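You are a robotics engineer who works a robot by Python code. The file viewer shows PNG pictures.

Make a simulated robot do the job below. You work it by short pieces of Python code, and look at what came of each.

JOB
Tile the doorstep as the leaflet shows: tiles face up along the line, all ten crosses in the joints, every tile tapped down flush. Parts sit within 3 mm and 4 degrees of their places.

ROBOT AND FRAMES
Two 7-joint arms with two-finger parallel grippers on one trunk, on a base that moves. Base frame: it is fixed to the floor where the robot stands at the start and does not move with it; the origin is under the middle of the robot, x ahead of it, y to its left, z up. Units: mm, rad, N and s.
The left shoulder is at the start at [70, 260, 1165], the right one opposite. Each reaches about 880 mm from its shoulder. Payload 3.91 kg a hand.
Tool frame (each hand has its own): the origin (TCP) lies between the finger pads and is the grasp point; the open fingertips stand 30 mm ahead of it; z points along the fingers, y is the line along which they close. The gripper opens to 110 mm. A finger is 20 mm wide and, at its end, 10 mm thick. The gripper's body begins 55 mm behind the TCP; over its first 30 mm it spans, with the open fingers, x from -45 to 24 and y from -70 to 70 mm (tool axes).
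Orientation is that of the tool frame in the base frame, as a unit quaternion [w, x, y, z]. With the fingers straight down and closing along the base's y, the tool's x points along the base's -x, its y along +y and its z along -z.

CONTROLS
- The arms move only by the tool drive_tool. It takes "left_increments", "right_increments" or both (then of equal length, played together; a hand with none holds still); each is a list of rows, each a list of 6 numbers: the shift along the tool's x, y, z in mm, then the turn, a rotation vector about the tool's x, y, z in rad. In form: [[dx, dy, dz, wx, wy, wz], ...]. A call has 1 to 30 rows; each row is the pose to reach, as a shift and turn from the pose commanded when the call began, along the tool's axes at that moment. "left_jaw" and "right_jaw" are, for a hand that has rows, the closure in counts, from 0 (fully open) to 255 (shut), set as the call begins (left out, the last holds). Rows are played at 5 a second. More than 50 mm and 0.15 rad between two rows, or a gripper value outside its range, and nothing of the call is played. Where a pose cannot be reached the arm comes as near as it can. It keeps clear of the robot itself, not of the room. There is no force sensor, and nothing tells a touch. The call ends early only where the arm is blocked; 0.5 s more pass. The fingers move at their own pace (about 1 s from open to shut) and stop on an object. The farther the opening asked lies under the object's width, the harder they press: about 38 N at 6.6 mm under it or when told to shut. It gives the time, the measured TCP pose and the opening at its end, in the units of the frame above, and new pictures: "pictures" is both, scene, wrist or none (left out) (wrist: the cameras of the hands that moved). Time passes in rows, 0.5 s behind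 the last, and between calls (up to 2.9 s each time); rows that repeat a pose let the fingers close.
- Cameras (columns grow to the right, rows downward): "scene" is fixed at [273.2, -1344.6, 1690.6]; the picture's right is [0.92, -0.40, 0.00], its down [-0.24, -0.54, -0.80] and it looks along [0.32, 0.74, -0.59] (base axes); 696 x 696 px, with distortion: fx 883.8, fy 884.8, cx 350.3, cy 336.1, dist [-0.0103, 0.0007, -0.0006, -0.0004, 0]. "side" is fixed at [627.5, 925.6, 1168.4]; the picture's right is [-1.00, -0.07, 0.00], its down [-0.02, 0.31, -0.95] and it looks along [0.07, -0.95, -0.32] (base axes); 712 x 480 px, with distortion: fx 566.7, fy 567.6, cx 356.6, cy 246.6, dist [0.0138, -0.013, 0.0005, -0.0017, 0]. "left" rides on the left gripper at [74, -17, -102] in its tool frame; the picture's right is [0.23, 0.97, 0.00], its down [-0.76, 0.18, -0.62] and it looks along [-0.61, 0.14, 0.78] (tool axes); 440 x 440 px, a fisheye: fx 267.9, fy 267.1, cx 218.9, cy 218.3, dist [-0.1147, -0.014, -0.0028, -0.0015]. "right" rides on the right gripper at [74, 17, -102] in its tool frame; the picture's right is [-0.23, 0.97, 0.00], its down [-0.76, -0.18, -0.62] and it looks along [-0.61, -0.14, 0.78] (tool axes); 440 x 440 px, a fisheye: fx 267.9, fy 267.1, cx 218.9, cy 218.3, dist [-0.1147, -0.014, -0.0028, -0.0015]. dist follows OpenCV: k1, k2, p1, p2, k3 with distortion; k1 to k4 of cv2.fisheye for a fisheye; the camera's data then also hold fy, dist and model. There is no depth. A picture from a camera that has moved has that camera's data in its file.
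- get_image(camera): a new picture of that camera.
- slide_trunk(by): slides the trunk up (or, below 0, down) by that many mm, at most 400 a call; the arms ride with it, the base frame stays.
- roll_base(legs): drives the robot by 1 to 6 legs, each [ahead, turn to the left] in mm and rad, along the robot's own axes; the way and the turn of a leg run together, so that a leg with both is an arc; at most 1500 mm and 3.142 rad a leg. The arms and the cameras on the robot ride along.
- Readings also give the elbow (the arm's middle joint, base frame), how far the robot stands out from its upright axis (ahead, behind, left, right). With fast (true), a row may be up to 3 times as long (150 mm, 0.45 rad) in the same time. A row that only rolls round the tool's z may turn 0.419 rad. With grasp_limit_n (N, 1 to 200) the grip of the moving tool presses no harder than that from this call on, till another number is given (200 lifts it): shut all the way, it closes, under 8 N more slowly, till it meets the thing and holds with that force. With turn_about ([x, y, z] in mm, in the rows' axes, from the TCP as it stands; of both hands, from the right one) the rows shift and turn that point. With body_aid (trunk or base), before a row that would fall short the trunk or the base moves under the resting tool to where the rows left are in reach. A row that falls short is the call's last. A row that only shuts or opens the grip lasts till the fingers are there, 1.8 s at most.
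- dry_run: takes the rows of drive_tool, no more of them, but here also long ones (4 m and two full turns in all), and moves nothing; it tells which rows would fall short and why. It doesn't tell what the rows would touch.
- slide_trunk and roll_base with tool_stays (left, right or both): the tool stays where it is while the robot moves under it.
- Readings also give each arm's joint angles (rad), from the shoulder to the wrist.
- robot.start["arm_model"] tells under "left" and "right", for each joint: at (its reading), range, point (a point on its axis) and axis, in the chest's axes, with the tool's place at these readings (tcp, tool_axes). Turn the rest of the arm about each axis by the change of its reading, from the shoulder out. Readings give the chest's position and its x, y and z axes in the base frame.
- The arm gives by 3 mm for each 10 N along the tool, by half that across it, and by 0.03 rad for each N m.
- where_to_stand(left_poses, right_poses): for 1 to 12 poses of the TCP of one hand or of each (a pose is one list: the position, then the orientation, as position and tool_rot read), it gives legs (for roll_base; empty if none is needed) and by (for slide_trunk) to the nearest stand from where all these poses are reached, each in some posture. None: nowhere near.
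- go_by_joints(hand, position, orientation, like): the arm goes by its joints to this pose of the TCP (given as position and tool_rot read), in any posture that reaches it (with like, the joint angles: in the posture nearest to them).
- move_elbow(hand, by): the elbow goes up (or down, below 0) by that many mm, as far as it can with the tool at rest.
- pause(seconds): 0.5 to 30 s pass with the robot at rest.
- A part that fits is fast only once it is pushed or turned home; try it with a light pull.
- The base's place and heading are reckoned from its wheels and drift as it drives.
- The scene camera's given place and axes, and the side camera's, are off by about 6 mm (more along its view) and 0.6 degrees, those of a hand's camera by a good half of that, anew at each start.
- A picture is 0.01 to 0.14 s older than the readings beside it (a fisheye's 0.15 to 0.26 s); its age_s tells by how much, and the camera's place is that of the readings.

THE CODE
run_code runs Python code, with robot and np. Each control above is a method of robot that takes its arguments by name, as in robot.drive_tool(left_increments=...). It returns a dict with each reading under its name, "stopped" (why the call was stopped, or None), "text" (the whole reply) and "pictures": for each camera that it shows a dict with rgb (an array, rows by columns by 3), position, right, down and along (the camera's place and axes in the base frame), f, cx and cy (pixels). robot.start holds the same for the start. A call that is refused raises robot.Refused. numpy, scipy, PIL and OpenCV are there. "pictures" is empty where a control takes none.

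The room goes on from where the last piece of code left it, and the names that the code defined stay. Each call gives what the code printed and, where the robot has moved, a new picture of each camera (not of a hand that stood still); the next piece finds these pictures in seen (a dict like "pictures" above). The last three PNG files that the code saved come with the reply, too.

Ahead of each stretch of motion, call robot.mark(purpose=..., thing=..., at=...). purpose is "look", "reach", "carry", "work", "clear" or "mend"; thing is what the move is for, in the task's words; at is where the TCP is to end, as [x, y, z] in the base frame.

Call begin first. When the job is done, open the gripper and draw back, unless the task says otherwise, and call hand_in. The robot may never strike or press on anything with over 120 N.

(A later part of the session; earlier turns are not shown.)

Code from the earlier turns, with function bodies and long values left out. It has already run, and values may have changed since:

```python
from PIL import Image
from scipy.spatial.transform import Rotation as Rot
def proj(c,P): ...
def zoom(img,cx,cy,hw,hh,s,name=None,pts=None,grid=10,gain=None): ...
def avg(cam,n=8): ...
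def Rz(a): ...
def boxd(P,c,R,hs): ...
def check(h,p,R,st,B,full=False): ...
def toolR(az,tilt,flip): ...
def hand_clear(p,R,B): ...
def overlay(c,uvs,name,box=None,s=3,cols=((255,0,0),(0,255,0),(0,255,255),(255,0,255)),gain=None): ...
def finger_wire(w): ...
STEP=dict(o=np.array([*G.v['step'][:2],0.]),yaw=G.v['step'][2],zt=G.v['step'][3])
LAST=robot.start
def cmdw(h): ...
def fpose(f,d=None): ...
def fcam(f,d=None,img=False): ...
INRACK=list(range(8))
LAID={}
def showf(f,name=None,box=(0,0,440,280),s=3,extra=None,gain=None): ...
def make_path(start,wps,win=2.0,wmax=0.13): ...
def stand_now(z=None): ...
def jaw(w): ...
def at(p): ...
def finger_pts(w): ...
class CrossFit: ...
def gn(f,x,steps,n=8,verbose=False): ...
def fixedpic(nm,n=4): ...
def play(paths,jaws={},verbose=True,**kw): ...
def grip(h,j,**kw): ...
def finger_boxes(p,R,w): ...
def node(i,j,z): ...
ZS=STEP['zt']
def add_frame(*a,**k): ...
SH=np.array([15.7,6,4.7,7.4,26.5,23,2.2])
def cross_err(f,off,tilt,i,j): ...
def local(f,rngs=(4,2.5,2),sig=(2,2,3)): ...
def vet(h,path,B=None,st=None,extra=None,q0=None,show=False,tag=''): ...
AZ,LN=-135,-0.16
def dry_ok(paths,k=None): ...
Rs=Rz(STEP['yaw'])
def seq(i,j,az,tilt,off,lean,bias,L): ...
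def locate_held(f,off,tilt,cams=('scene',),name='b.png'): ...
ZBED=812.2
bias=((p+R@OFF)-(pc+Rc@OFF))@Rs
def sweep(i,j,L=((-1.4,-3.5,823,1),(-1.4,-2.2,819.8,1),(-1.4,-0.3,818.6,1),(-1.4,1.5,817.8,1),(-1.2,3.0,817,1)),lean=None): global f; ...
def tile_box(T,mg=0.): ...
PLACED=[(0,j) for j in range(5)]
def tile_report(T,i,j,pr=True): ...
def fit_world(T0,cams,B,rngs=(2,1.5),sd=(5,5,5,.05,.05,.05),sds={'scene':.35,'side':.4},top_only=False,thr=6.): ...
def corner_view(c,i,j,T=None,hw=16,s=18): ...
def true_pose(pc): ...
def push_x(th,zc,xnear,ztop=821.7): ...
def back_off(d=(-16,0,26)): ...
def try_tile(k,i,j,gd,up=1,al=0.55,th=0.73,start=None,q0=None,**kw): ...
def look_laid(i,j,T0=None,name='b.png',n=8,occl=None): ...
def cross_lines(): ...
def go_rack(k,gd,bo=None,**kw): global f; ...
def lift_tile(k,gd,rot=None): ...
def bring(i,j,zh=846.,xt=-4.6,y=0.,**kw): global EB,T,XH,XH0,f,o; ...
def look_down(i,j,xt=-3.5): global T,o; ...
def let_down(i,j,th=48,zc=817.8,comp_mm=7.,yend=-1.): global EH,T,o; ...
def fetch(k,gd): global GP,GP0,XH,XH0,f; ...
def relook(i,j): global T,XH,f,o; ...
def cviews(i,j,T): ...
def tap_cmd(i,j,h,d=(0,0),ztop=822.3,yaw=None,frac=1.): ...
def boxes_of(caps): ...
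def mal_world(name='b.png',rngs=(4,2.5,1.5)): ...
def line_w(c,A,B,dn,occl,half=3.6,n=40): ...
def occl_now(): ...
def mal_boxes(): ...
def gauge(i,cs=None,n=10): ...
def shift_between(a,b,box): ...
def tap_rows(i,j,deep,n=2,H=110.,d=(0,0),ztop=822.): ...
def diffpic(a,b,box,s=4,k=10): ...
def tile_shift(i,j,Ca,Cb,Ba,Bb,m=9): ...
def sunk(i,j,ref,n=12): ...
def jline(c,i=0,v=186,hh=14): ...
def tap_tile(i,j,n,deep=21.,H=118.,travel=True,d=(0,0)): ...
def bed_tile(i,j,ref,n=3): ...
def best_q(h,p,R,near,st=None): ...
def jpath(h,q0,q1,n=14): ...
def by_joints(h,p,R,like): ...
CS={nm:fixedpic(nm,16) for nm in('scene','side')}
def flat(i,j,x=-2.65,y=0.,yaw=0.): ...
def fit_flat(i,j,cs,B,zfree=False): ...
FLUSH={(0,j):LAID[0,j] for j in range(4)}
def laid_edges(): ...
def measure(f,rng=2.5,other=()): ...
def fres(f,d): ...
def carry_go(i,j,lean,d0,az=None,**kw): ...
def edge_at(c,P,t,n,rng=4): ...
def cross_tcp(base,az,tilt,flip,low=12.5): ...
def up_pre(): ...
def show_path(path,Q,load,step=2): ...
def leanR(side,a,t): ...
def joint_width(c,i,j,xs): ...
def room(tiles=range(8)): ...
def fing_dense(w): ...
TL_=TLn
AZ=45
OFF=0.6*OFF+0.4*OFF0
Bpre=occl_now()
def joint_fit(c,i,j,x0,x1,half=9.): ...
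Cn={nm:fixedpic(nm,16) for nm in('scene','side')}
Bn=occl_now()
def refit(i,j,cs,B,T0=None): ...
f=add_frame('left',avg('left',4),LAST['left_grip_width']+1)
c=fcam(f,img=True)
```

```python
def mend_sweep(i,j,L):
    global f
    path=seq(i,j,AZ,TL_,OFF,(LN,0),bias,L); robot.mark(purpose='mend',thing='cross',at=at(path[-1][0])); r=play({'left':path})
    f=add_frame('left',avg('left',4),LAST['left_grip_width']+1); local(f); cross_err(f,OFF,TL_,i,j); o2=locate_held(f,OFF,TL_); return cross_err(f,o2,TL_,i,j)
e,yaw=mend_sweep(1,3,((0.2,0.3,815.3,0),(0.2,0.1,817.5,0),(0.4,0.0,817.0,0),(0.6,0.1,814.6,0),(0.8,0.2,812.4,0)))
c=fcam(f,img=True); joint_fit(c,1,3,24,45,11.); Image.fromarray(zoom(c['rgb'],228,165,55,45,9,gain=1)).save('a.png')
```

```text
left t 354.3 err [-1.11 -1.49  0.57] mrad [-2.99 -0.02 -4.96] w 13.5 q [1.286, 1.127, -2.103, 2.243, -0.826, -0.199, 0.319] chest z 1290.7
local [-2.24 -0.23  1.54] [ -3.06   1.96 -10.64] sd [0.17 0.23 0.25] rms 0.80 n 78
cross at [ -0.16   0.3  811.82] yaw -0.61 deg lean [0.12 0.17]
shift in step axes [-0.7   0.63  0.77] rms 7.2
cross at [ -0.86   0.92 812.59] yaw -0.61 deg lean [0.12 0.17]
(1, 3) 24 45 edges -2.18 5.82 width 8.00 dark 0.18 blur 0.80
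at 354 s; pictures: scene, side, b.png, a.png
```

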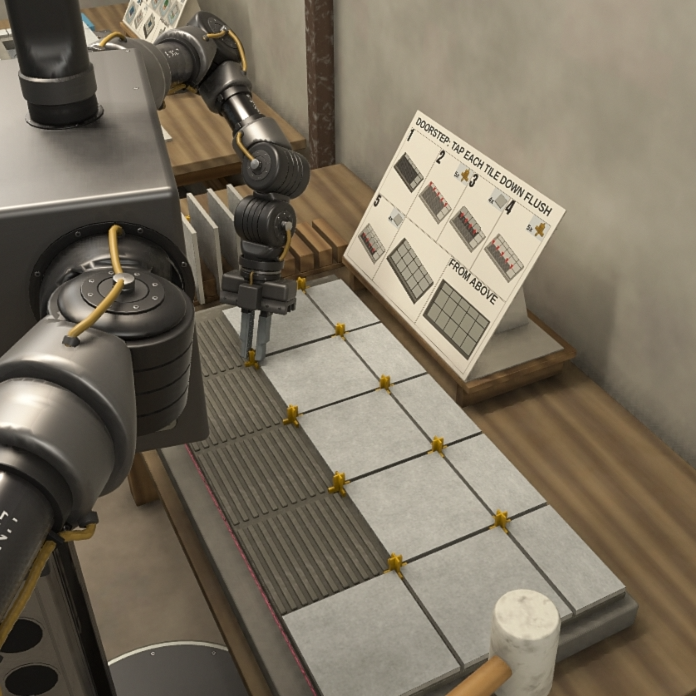

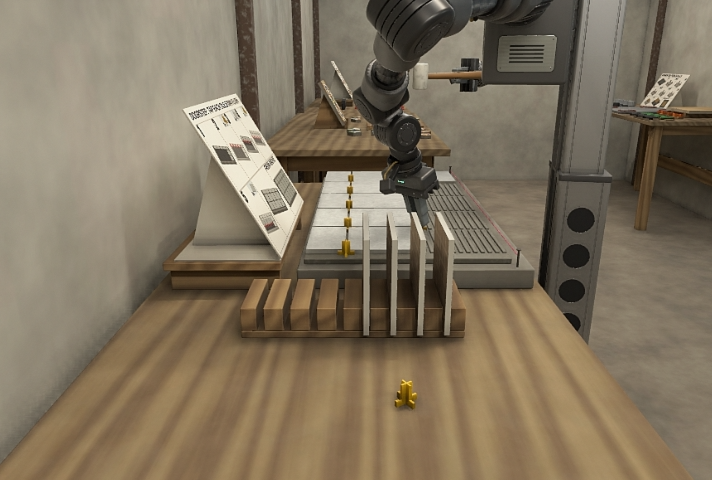

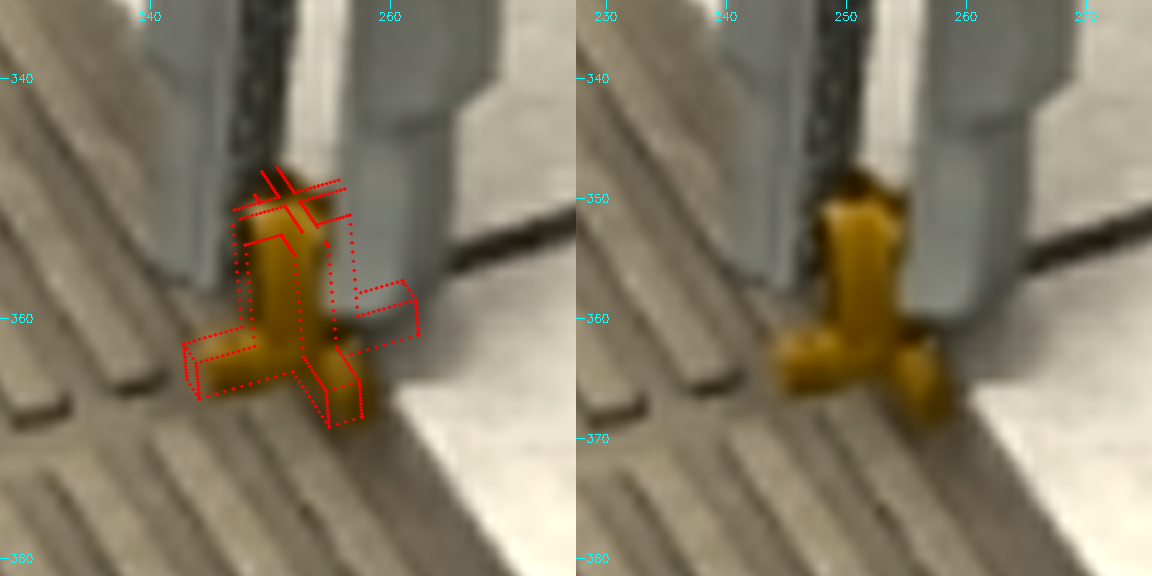

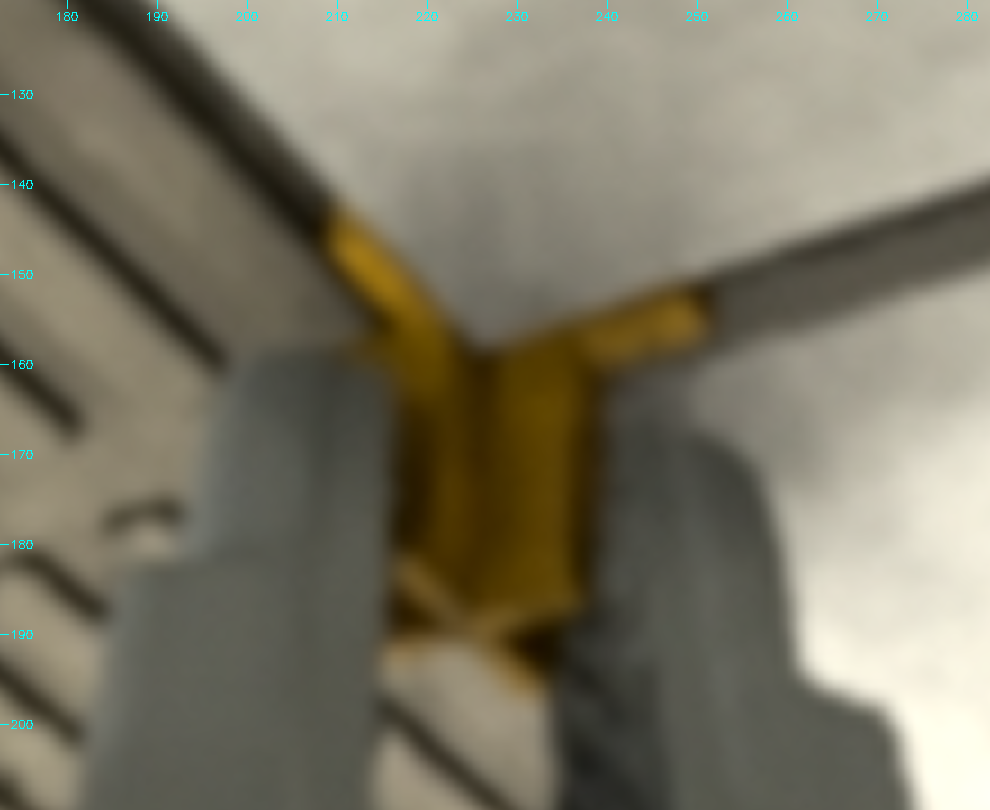

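```python
PLACED.append((1,3)); TP=np.radians(12)
def push_pose(x,y,zlow,zc=ZS,t=TP):
    "fingers lean toward +y; their rear face passes through (x,y,zc) from node (0,4), their lowest edge is at zlow"
    R=toolR(STEP['yaw']+np.pi/2,t,1); a=Rs[:,1]; n=np.cos(t)*a+np.sin(t)*np.array([0,0,1.]); corner=node(0,4,zlow)+Rs@[x,y+(zc-zlow)*np.tan(t),0]; return corner+10*n-30*R[:,2],R
pre=up_pre(); pa,Ra=push_pose(-77.6,9.,817.5)
path=make_path(cmdw('left'),pre+[(pa+[-4,-8,40],Ra,40,.13),(pa+[0,0,16],Ra,22),(pa,Ra,12)]); Q,o_=vet('left',path,extra=finger_pts(42)); show_path(path,Q,finger_pts(42),1); dry_ok({'left':path})
pb,Rb=push_pose(-26,30,817.5); print(hand_clear(pb,Rb,room(INRACK)),check('left',pb,Rb,stand_now(),room(INRACK),True)[:2])
```

```text
left 14 rows: joint margin 0.15@3, chest 177@0, arm-room 122@13, hand-room 44@13, load-room -3@13, miss 0.0 mm 0.000 rad end q [ 1.39  1.23 -2.17  2.11 -1.1  -0.53  1.03] max dq 0.10
[[   1.3     1.13   -2.1     2.25   -0.84   -0.2     0.33  579.92 -243.02  859.21   80.61    7.05   11.57]
 [   1.34    1.15   -2.09    2.29   -0.88   -0.18    0.37  579.95 -242.92  876.73   98.14   24.56   13.2 ]
 [   1.4     1.18   -2.08    2.34   -0.93   -0.18    0.44  582.23 -236.27  895.03  116.93   42.54   29.6 ]
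 [   1.43    1.21   -2.09    2.36   -0.98   -0.21    0.53  588.06 -219.32  900.13  112.63   47.01   37.54]
 [   1.45    1.24   -2.1     2.36   -1.02   -0.26    0.61  595.26 -198.35  898.39  100.93   44.89   44.33]
 [   1.46    1.26   -2.1     2.35   -1.06   -0.31    0.7   602.46 -177.38  896.65   94.57   43.22   62.46]
 [   1.47    1.27   -2.11    2.33   -1.1    -0.36    0.8   609.66 -156.41  894.91   90.92   42.     84.73]
 [   1.48    1.28   -2.12    2.31   -1.14   -0.4     0.9   616.86 -135.45  893.17   87.63   40.8    75.66]
 [   1.49    1.27   -2.13    2.28   -1.19   -0.45    1.    624.06 -114.48  891.43   85.14   38.87   59.88]
 [   1.49    1.27   -2.15    2.25   -1.22   -0.48    1.09  630.95  -94.67  888.2    82.3    35.88   51.21]
 [   1.47    1.26   -2.16    2.19   -1.2    -0.51    1.1   635.99  -81.53  877.04   71.12   24.98   41.96]
 [   1.43    1.25   -2.17    2.14   -1.15   -0.52    1.06  638.07  -77.04  861.59   55.58    9.57   36.12]
 [   1.4     1.24   -2.17    2.12   -1.11   -0.53    1.04  638.41  -76.35  851.96   46.58   -0.06   31.88]
 [   1.39    1.23   -2.17    2.11   -1.1    -0.53    1.03  638.41  -76.35  848.92   43.89   -3.1    31.16]]
dry: every row is in reach
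38.85050482246898 (np.float64(0.3788159577989246), array([ 1.41, -0.02,  2.12,  1.95,  0.88, -0.36,  1.53]))
at 354 s; pictures: scene, side
```

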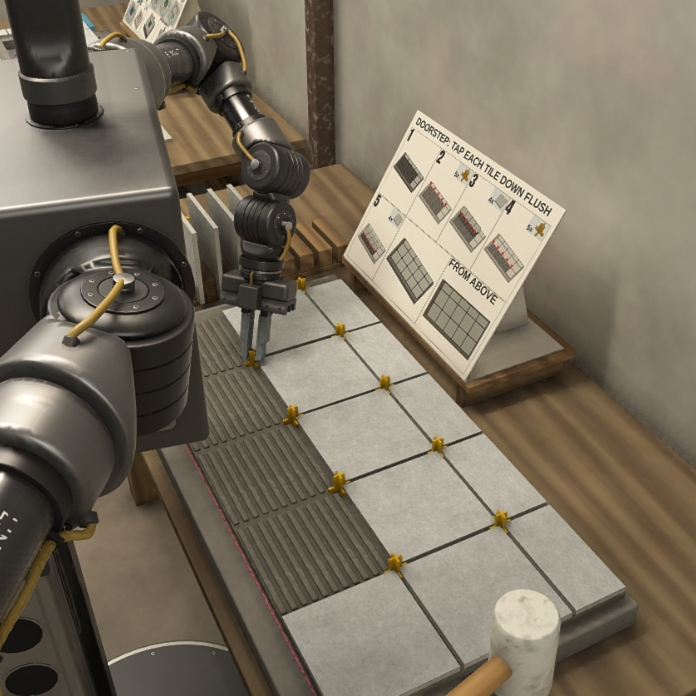

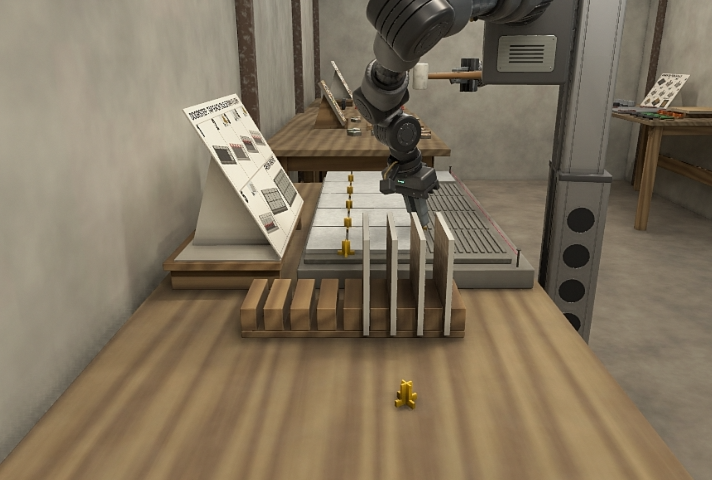

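```python
import inspect
from PIL import Image
for nm in ['scene','side','left']:
    r=robot.get_image(camera=nm)
    Image.fromarray(r['pictures'][nm]['rgb']).resize((r['pictures'][nm]['rgb'].shape[1]*3//2,r['pictures'][nm]['rgb'].shape[0]*3//2),Image.LANCZOS).save(f'/tmp/now_{nm}.png')
print(r['text'][:1500])
print(len(path),[ (p.round(1)) for p,R in path])
print(cmdw('left'))
```

```text
taken
14 [array([ 579.9, -243. ,  859.2]), array([ 580. , -242.9,  876.7]), array([ 582.2, -236.3,  895. ]), array([ 588.1, -219.3,  900.1]), array([ 595.3, -198.3,  898.4]), array([ 602.5, -177.4,  896.7]), array([ 609.7, -156.4,  894.9]), array([ 616.9, -135.4,  893.2]), array([ 624.1, -114.5,  891.4]), array([631. , -94.7, 888.2]), array([636. , -81.5, 877. ]), array([638.1, -77. , 861.6]), array([638.4, -76.4, 852. ]), array([638.4, -76.4, 848.9])]
(array([ 579.92, -243.02,  854.1 ]), array([[ 0.61,  0.75, -0.25],
       [ 0.7 , -0.66, -0.28],
       [-0.37, -0.  , -0.93]]))
at 354 s; pictures: now_scene.png, now_side.png, now_left.png
```

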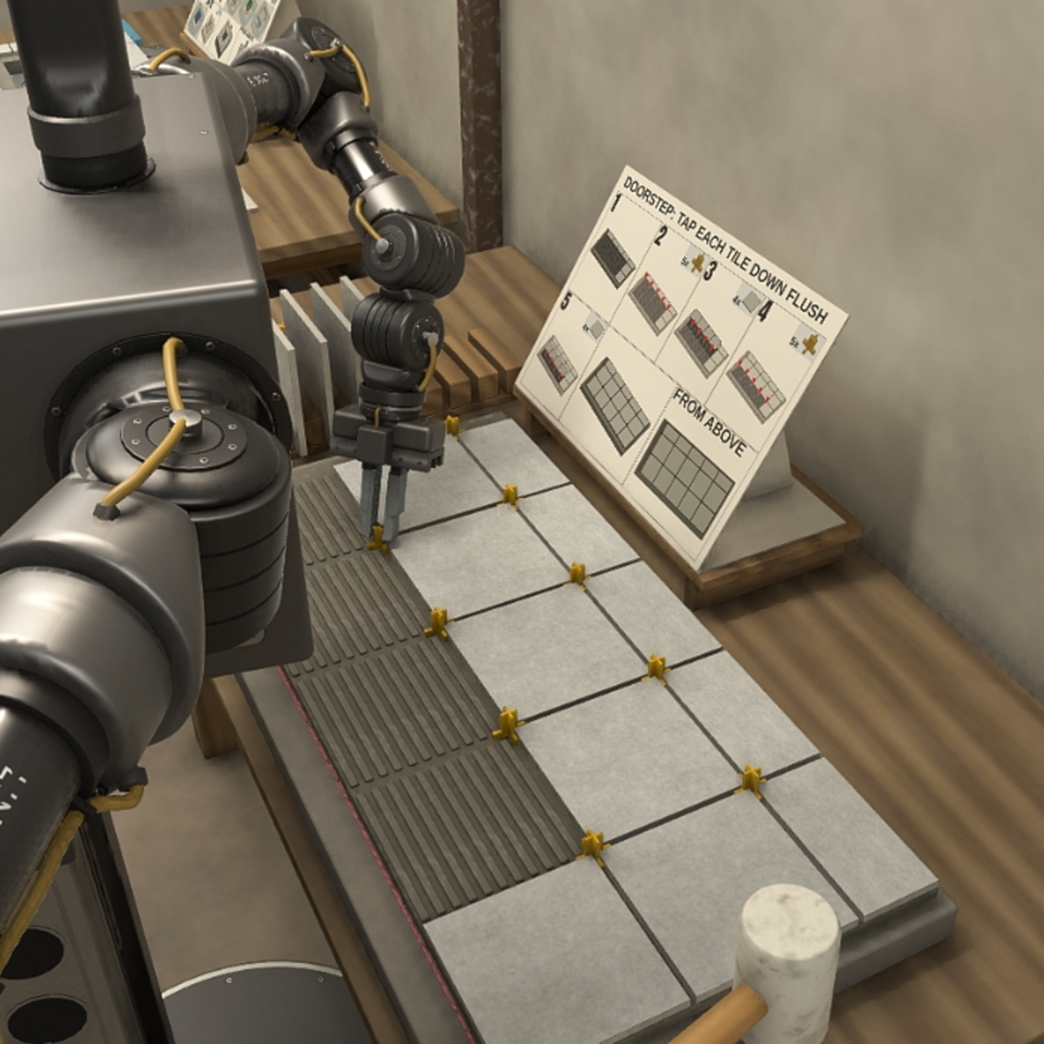

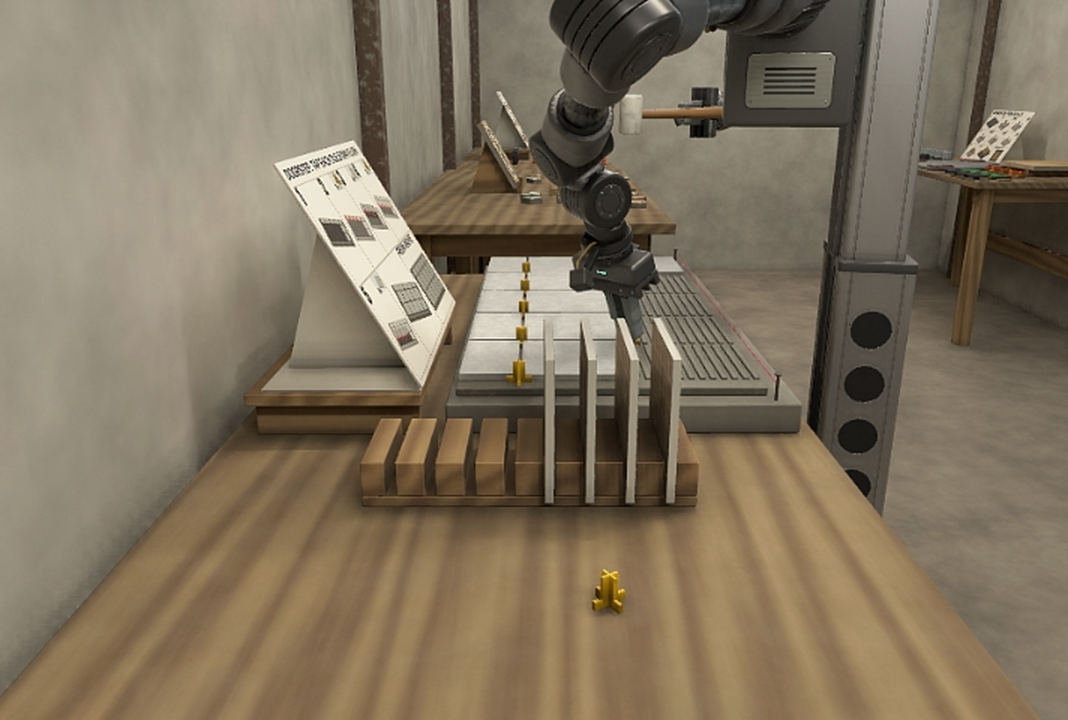

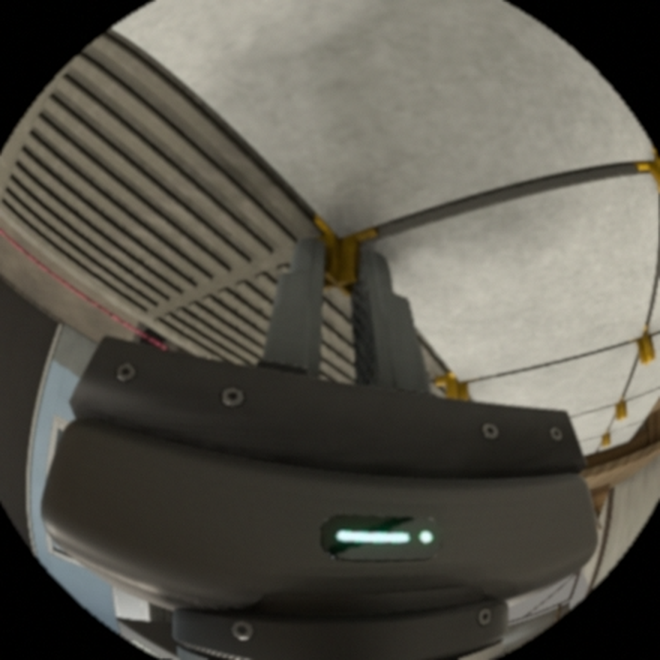

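```python
robot.mark(purpose='clear',thing='cross',at=at(cmdw('left')[0]+[0,0,45])); grip('left',jaw(42))
robot.mark(purpose='mend',thing='tile',at=at(path[-1][0])); r=play({'left':path})
f=add_frame('left',avg('left',6),LAST['left_grip_width']); local(f)
p,R=fpose(f); pc_,Rc_=cmdw('left'); print('true-cmd',(p-pc_)@Rs, Rot.from_matrix(Rs.T@R@Rc_.T@Rs).as_rotvec()*1000)
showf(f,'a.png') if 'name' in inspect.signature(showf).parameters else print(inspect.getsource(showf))
print(TP)
```

```text
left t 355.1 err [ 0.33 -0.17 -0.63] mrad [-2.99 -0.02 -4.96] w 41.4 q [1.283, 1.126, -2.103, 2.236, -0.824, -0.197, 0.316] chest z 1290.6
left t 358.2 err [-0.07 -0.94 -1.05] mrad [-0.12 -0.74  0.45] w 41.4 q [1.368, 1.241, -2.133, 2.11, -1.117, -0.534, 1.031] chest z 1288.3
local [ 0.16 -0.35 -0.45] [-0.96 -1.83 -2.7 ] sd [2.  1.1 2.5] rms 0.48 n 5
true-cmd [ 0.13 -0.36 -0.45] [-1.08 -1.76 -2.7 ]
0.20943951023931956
at 358 s; pictures: scene, left, side, a.png
```

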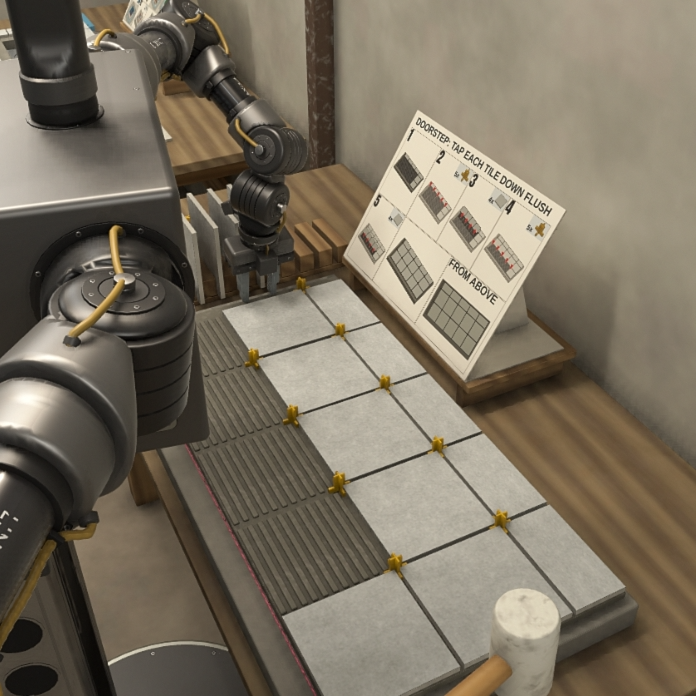

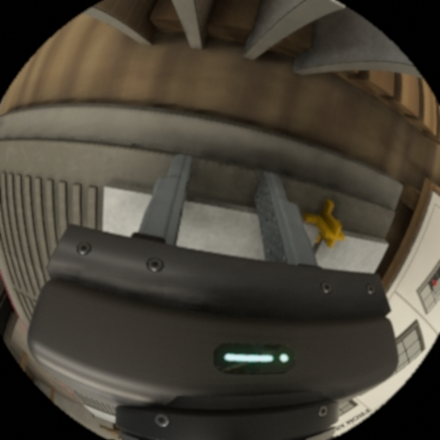

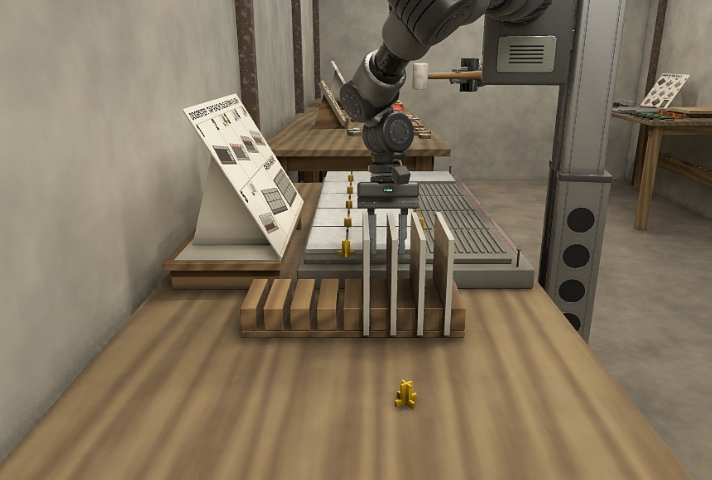

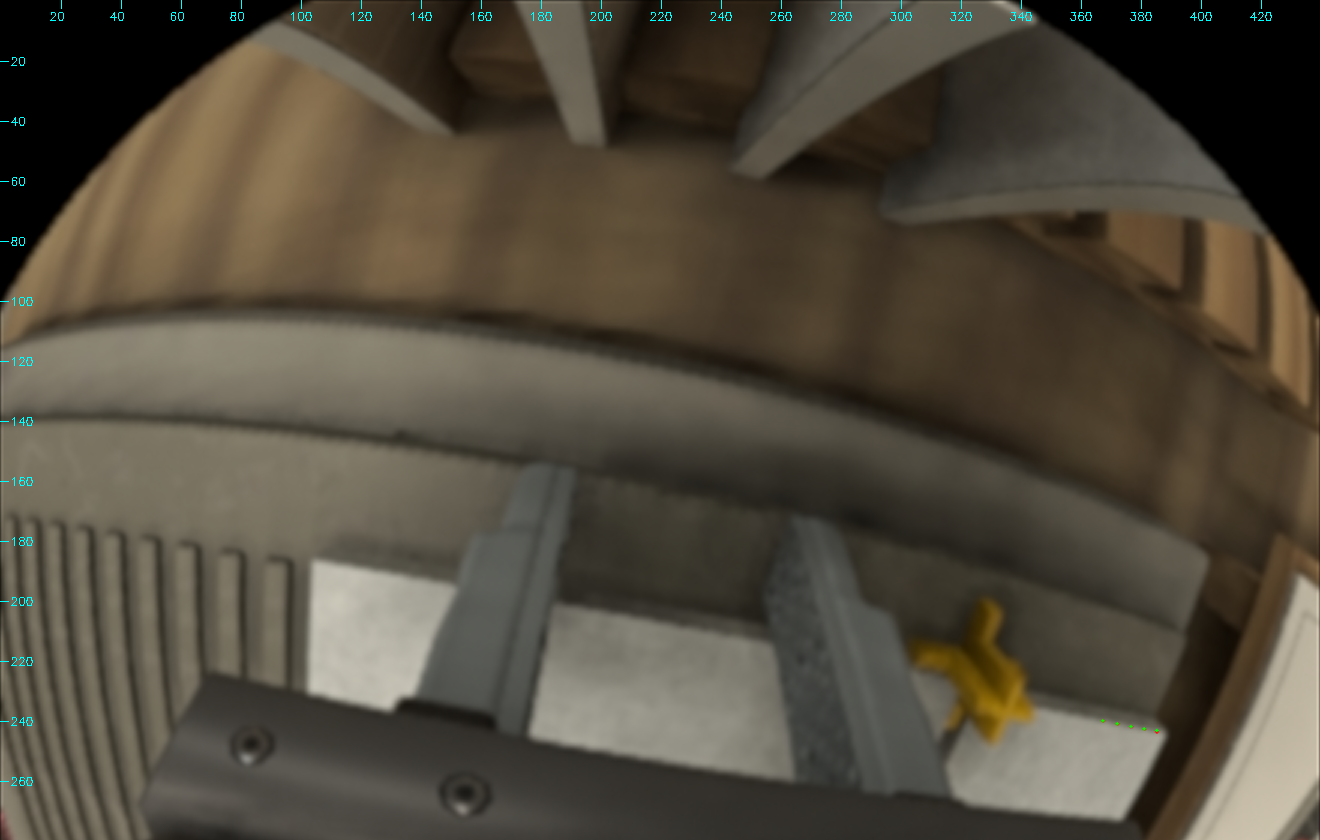

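```python
cs={nm:fixedpic(nm,10) for nm in ['scene','side']}
p,R=fpose(f)
ims=[]
for nm in ['scene','side']:
    c=cs[nm]; u,v=proj(c,p+25*R[:,2])[0].round()
    ims.append(np.hstack([overlay(c,[proj(c,finger_wire(f['w'])@R.T+p)],None,(u-32,v-20,u+32,v+20),10,gain=1),zoom(c['rgb'],u,v,32,20,10,gain=1)]))
Image.fromarray(np.vstack(ims)).save('a.png')
```

```text
at 358 s; pictures: a.png
```

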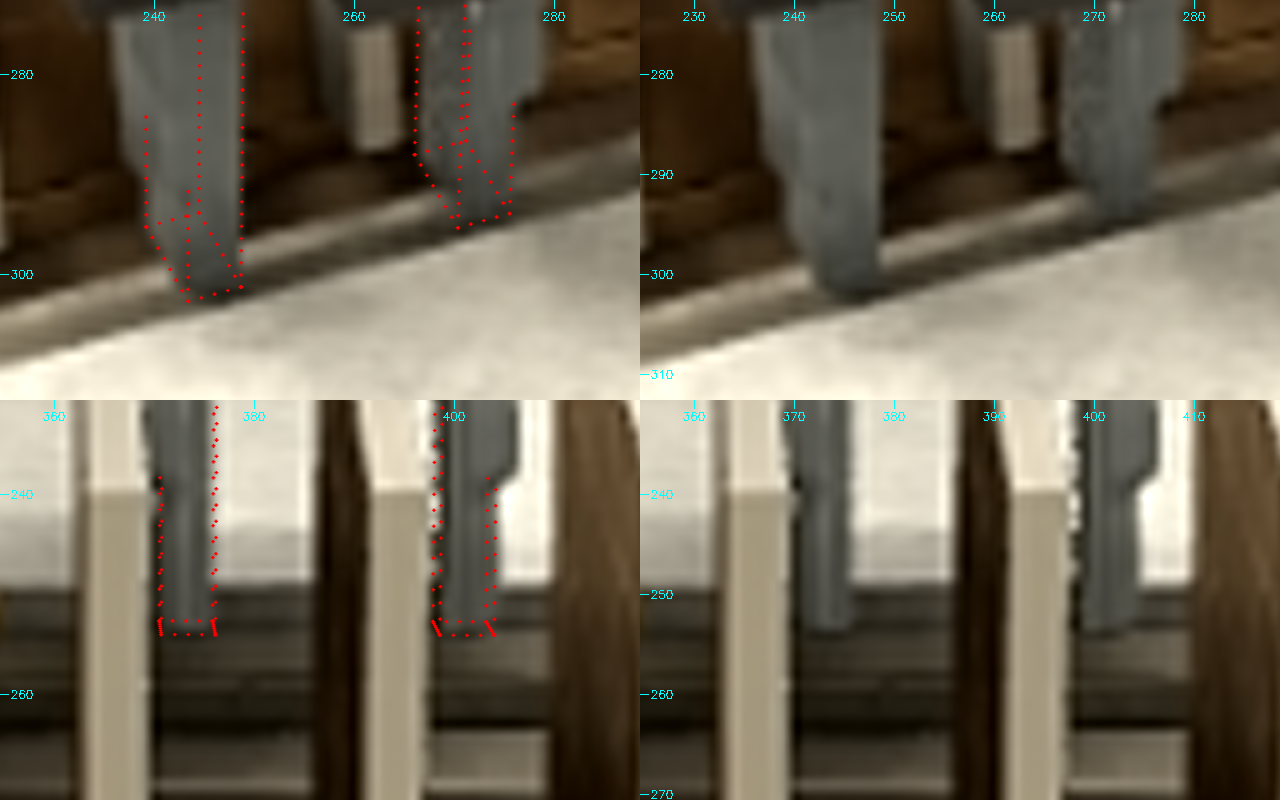

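```python
Bn=occl_now(); T03=refit(0,3,cs,Bn,flat(0,3,-2.6,2.75,-.005))
pa,Ra=push_pose(-77.6,4.,815.6); pb,Rb=push_pose(-77.6,-2.0,815.6)
path=make_path(cmdw('left'),[(pa,Ra,5),(pb,Rb,2)],win=1.0); print(len(path)); 
robot.mark(purpose='mend',thing='tile',at=at(pb)); r=play({'left':path})
cs={nm:fixedpic(nm,10) for nm in ['scene','side']}; Bn=occl_now(); T03=refit(0,3,cs,Bn,flat(0,3,-2.6,1.5,-.002)); _=refit(0,2,cs,Bn)
_=joint_fit(cs['scene'],0,3,-60,-25);_=joint_fit(cs['scene'],0,3,-130,-95);_=joint_fit(cs['scene'],0,2,-130,-25)
```

```text
(0, 3) x -2.13 y 2.46 yaw 0.2 mrad rms 0.36 [46]
5
left t 359.6 err [ 0.05 -0.14  2.04] mrad [-0.54  1.75  3.56] w 41.4 q [1.363, 1.208, -2.131, 2.126, -1.134, -0.545, 1.084] chest z 1288.4
(0, 3) x -2.70 y 0.41 yaw 0.2 mrad rms 0.26 [42]
(0, 2) x -2.17 y 0.53 yaw 0.9 mrad rms 0.24 [54]
(0, 3) -60 -25 edges -2.29 3.07 width 5.36 dark 0.03 blur 1.24
(0, 3) -130 -95 edges -2.29 3.26 width 5.55 dark 0.02 blur 1.28
(0, 2) -130 -25 edges -2.11 3.53 width 5.64 dark 0.02 blur 1.05
at 360 s; pictures: scene, left, side
```

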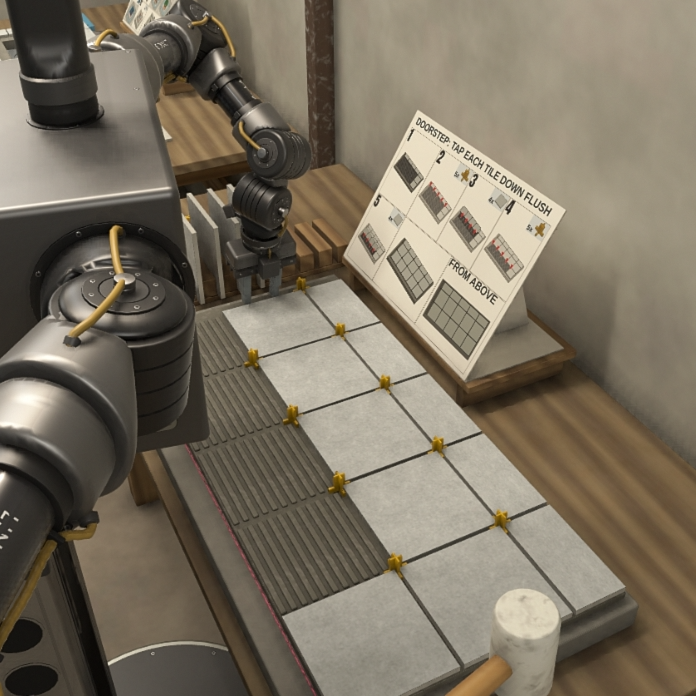

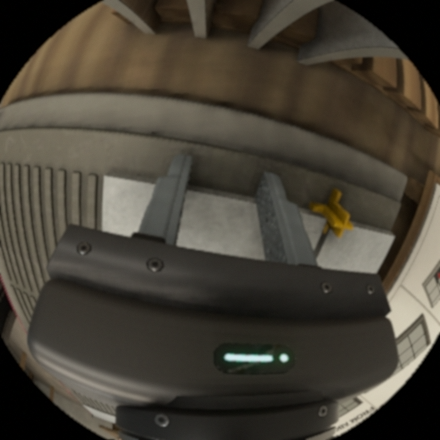

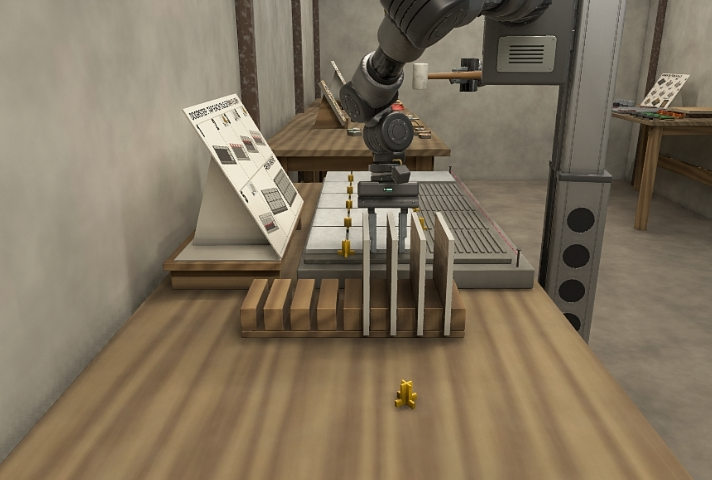

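```python
FLUSH[0,3]=T03
f=add_frame('left',avg('left',6),LAST['left_grip_width']); local(f)
p,R=fpose(f); pc_,Rc_=cmdw('left'); print('true-cmd',(p-pc_)@Rs)
ims=[]
for nm in ['scene','side']:
    c=cs[nm]; u,v=proj(c,pc_+25*Rc_[:,2])[0].round()
    ims.append(np.hstack([overlay(c,[proj(c,finger_wire(f['w'])@Rc_.T+pc_)],None,(u-32,v-20,u+32,v+20),10,gain=1),zoom(c['rgb'],u,v,32,20,10,gain=1)]))
Image.fromarray(np.vstack(ims)).save('a.png')
c=fcam(f,img=True)
Image.fromarray(np.vstack([corner_view(c,0,4,None,32,10),corner_view(cs['scene'],0,4,None,16,20),corner_view(cs['side'],0,4,None,16,20)])).save('b.png')
```

```text
local [-0.17 -0.16 -0.48] [0.01 0.6  1.38] sd [0.41 0.27 0.63] rms 0.58 n 11
true-cmd [-0.18 -0.15 -0.48]
at 360 s; pictures: a.png, b.png
```

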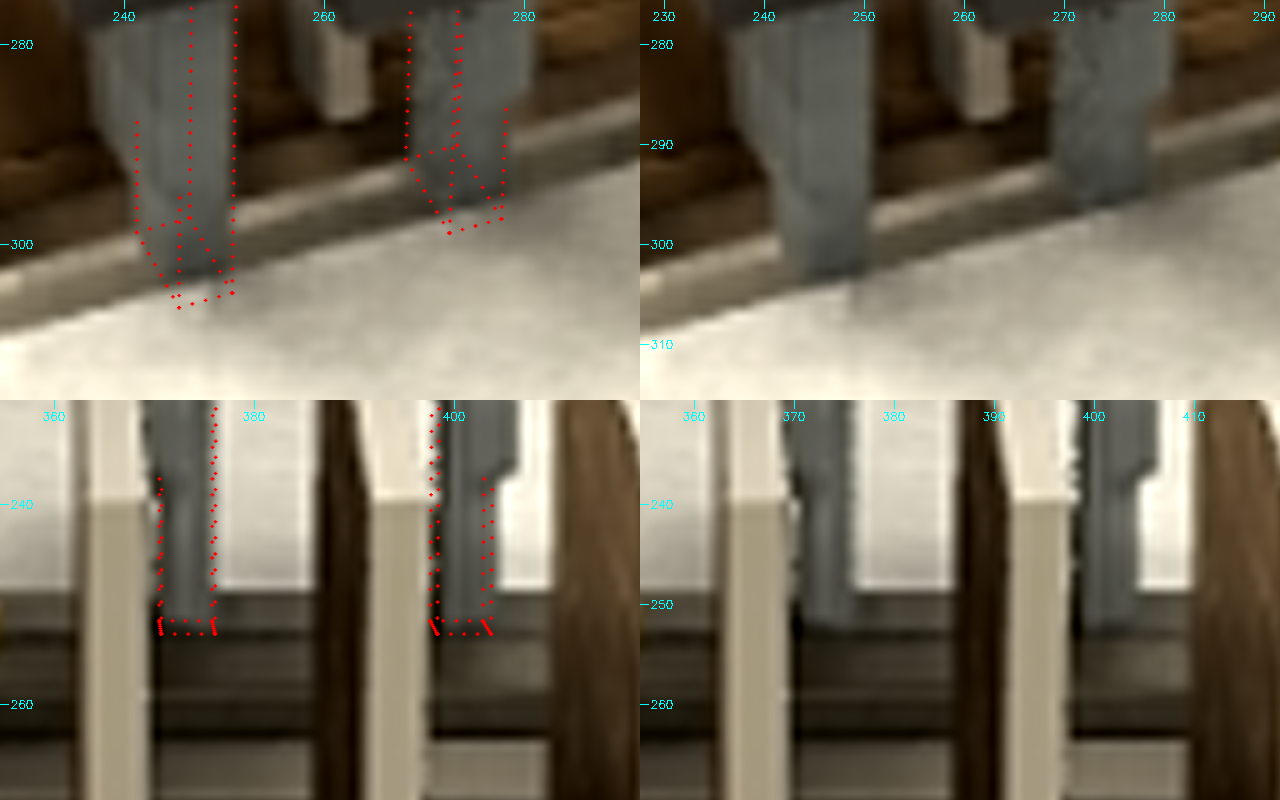

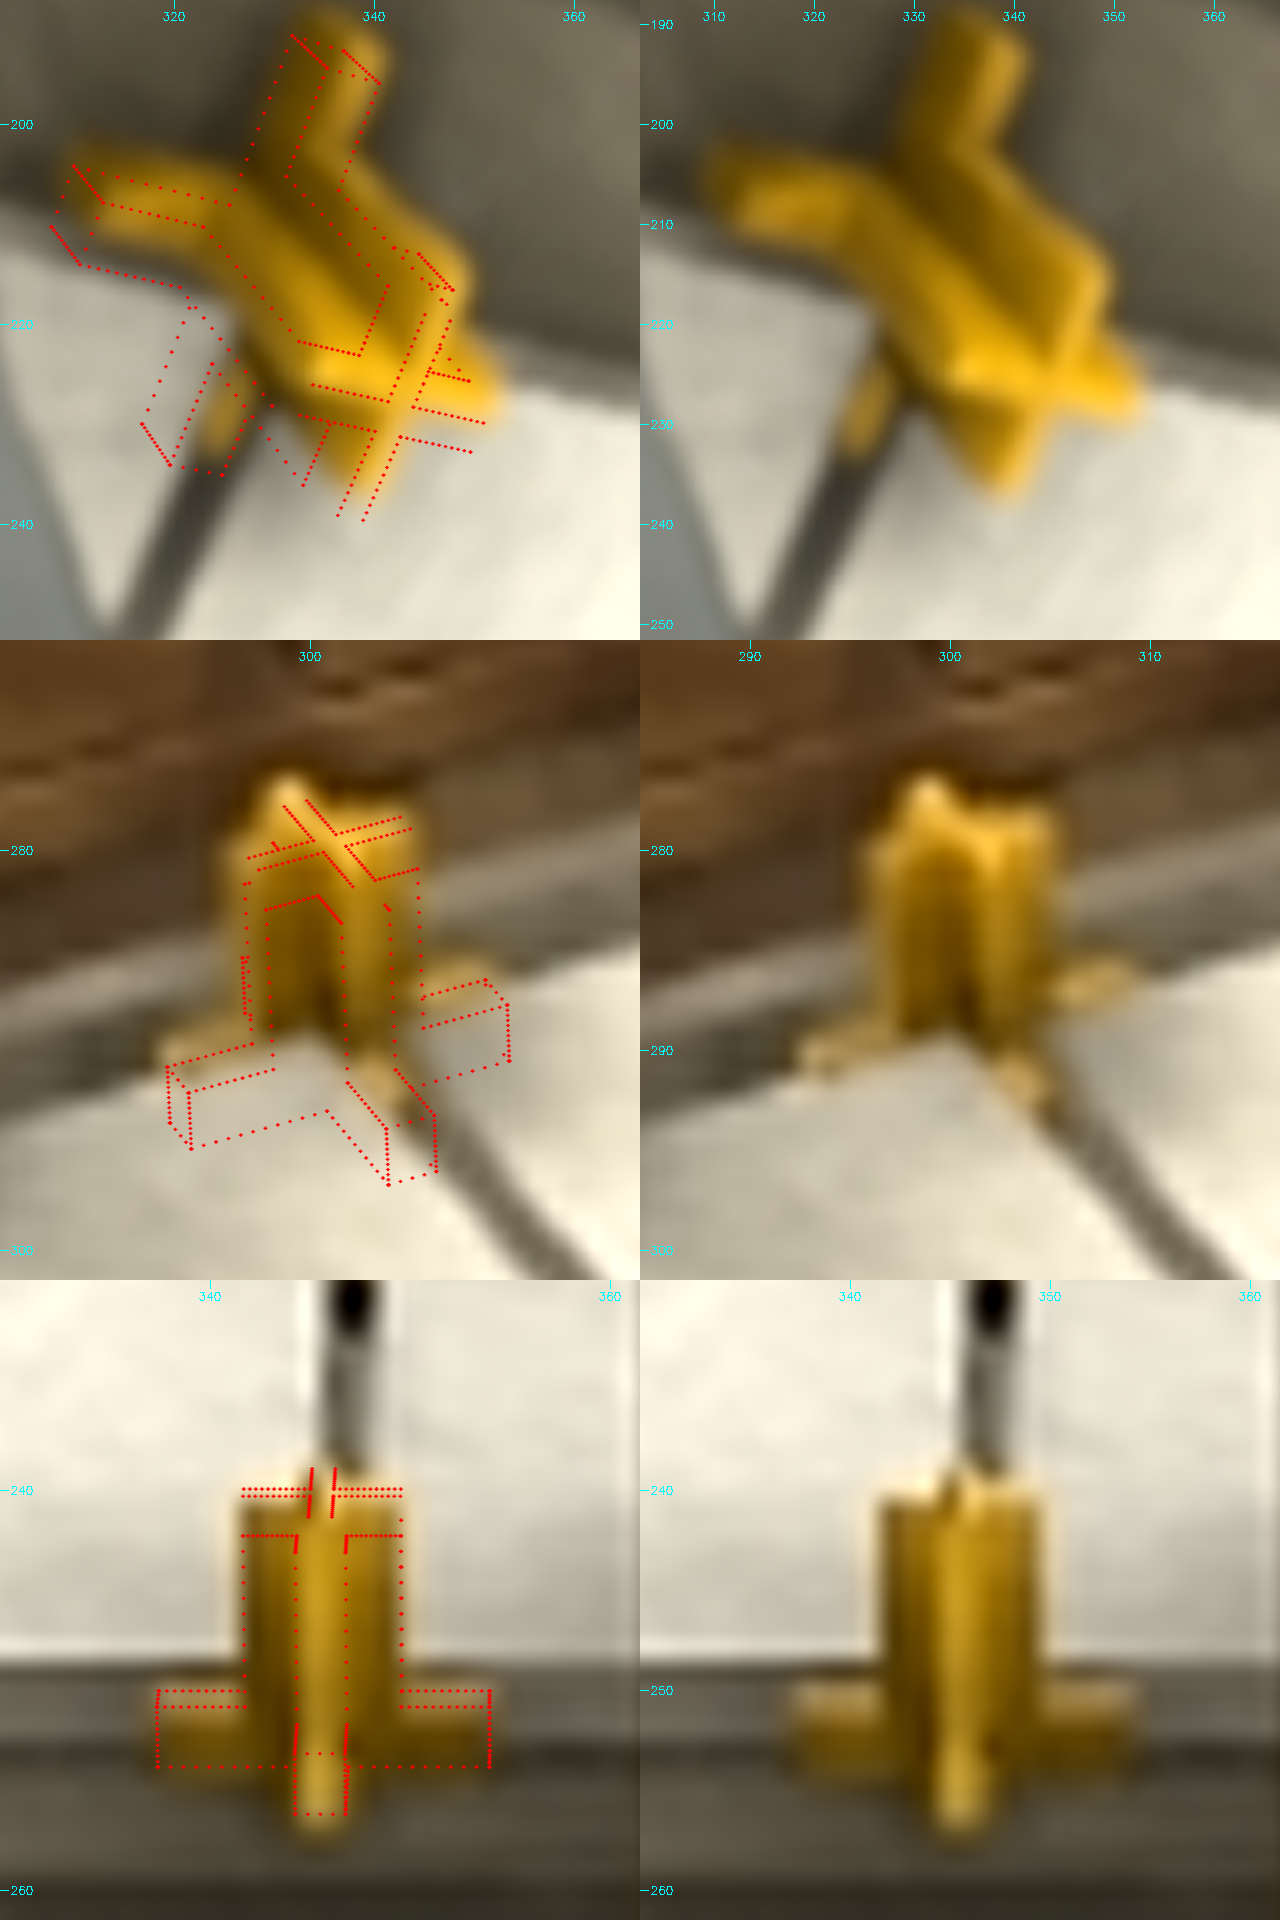

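```python
print(SH)
cf=CrossFit(c,node(0,4,822),40,finger_boxes(p,R,f['w'])+[tile_box(FLUSH[0,3])]) 
x,e=gn(lambda x:cf.res(node(0,4,ZBED)+Rs@[x[0],x[1],0],Rz(STEP['yaw']+x[2]),SH,1.5),[0,2,0],[.2,.2,.02],12); print('hand cam cross',x,e)
ye=SH[0]+0.7
W=[(*push_pose(-72,9,816.5,zc=818.2),9),(*push_pose(-48,25,817,zc=818.2),20),(*push_pose(-26,25,815.6,zc=818.2),14),(*push_pose(-26,20.5,815.2,zc=818.2),5),(*push_pose(-26,ye,815.2,zc=818.2),2)]
path=make_path(cmdw('left'),W,win=1.0); Q,o=vet('left',path)
FD=fing_dense(41.4) if 'w' in inspect.signature(fing_dense).parameters else None
cb=[(node(0,4,ZBED)+Rs@[0,2.3,3],Rs,np.array([SH[0],2.4,3])),(node(0,4,ZBED)+Rs@[0,2.3,3],Rs,np.array([2.4,SH[0],3])),(node(0,4,ZBED)+Rs@[0,2.3,13.5],Rs,np.array([7.5,7.5,13.5]))]
for p_,R_ in path:
    P=FD@R_.T+p_; print(((p_-node(0,4,0))@Rs).round(1),[round(float(boxd((P-b[0])@b[1],-b[2],b[2]).min()),1) for b in cb])
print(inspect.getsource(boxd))
```

```text
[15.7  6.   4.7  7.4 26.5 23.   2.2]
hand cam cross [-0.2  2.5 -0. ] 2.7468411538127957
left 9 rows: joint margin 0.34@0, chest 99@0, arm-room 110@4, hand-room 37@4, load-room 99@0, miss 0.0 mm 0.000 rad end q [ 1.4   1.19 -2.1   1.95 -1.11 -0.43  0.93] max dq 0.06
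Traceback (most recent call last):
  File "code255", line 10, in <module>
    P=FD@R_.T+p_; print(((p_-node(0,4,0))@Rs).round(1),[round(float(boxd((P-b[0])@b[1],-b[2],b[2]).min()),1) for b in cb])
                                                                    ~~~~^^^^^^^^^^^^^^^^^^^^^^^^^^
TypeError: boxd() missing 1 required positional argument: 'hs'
at 360 s; pictures: none, as the robot has not moved
```

```python
for p_,R_ in path:
    P=FD@R_.T+p_; print(((p_-node(0,4,0))@Rs).round(1),[round(float(boxd(P,*b).min()),1) for b in cb])
print(ye)
```

```text
[-75.6   6.2 847.3] [29.6, 42.9, 31.6]
[-69.7  14.  847.9] [24.3, 37.0, 25.8]
[-55.8  23.6 848.3] [17.7, 23.2, 13.3]
[-42.   28.9 848. ] [19.8, 11.6, 10.7]
[-29.8  28.9 847.3] [19.7, 6.7, 10.4]
[-26.   26.  846.7] [16.8, 3.8, 7.4]
[-26.   23.3 846.6] [14.2, 1.2, 4.8]
[-26.   21.5 846.6] [12.4, -0.5, 3.1]
[-26.   20.6 846.6] [11.5, -1.1, 2.1]
16.4
at 360 s; pictures: none, as the robot has not moved
```

```python
robot.mark(purpose='mend',thing='cross',at=at(path[-1][0])); r=play({'left':path})
f=add_frame('left',avg('left',6),LAST['left_grip_width']); local(f); c=fcam(f,img=True); p,R=fpose(f)
cs={nm:fixedpic(nm,8) for nm in ['scene','side']}
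cf=CrossFit(c,node(0,4,822),40,finger_boxes(p,R,f['w'])+[tile_box(FLUSH[0,3])]) 
x,e=gn(lambda x:cf.res(node(0,4,ZBED)+Rs@[x[0],x[1],0],Rz(STEP['yaw']+x[2]),SH,1.5),[0,1,0],[.2,.2,.02],12); print('hand cam cross',x,e)
Image.fromarray(np.vstack([corner_view(c,0,4,None,32,10),corner_view(cs['scene'],0,4,None,16,20)])).save('b.png')
```

```text
left t 361.6 err [ 0.07 -0.06 -0.68] mrad [-1.79  0.71 -2.21] w 41.4 q [1.384, 1.196, -2.079, 1.946, -1.119, -0.428, 0.927] chest z 1288.3
local [ 0.22 -0.35  0.34] [-1.75  0.72 -0.27] sd [2. 2. 3.] rms 0.00 n 0
hand cam cross [-0.47 -0.65  0.01] 3.3072757160367483
at 362 s; pictures: scene, left, side, b.png
```

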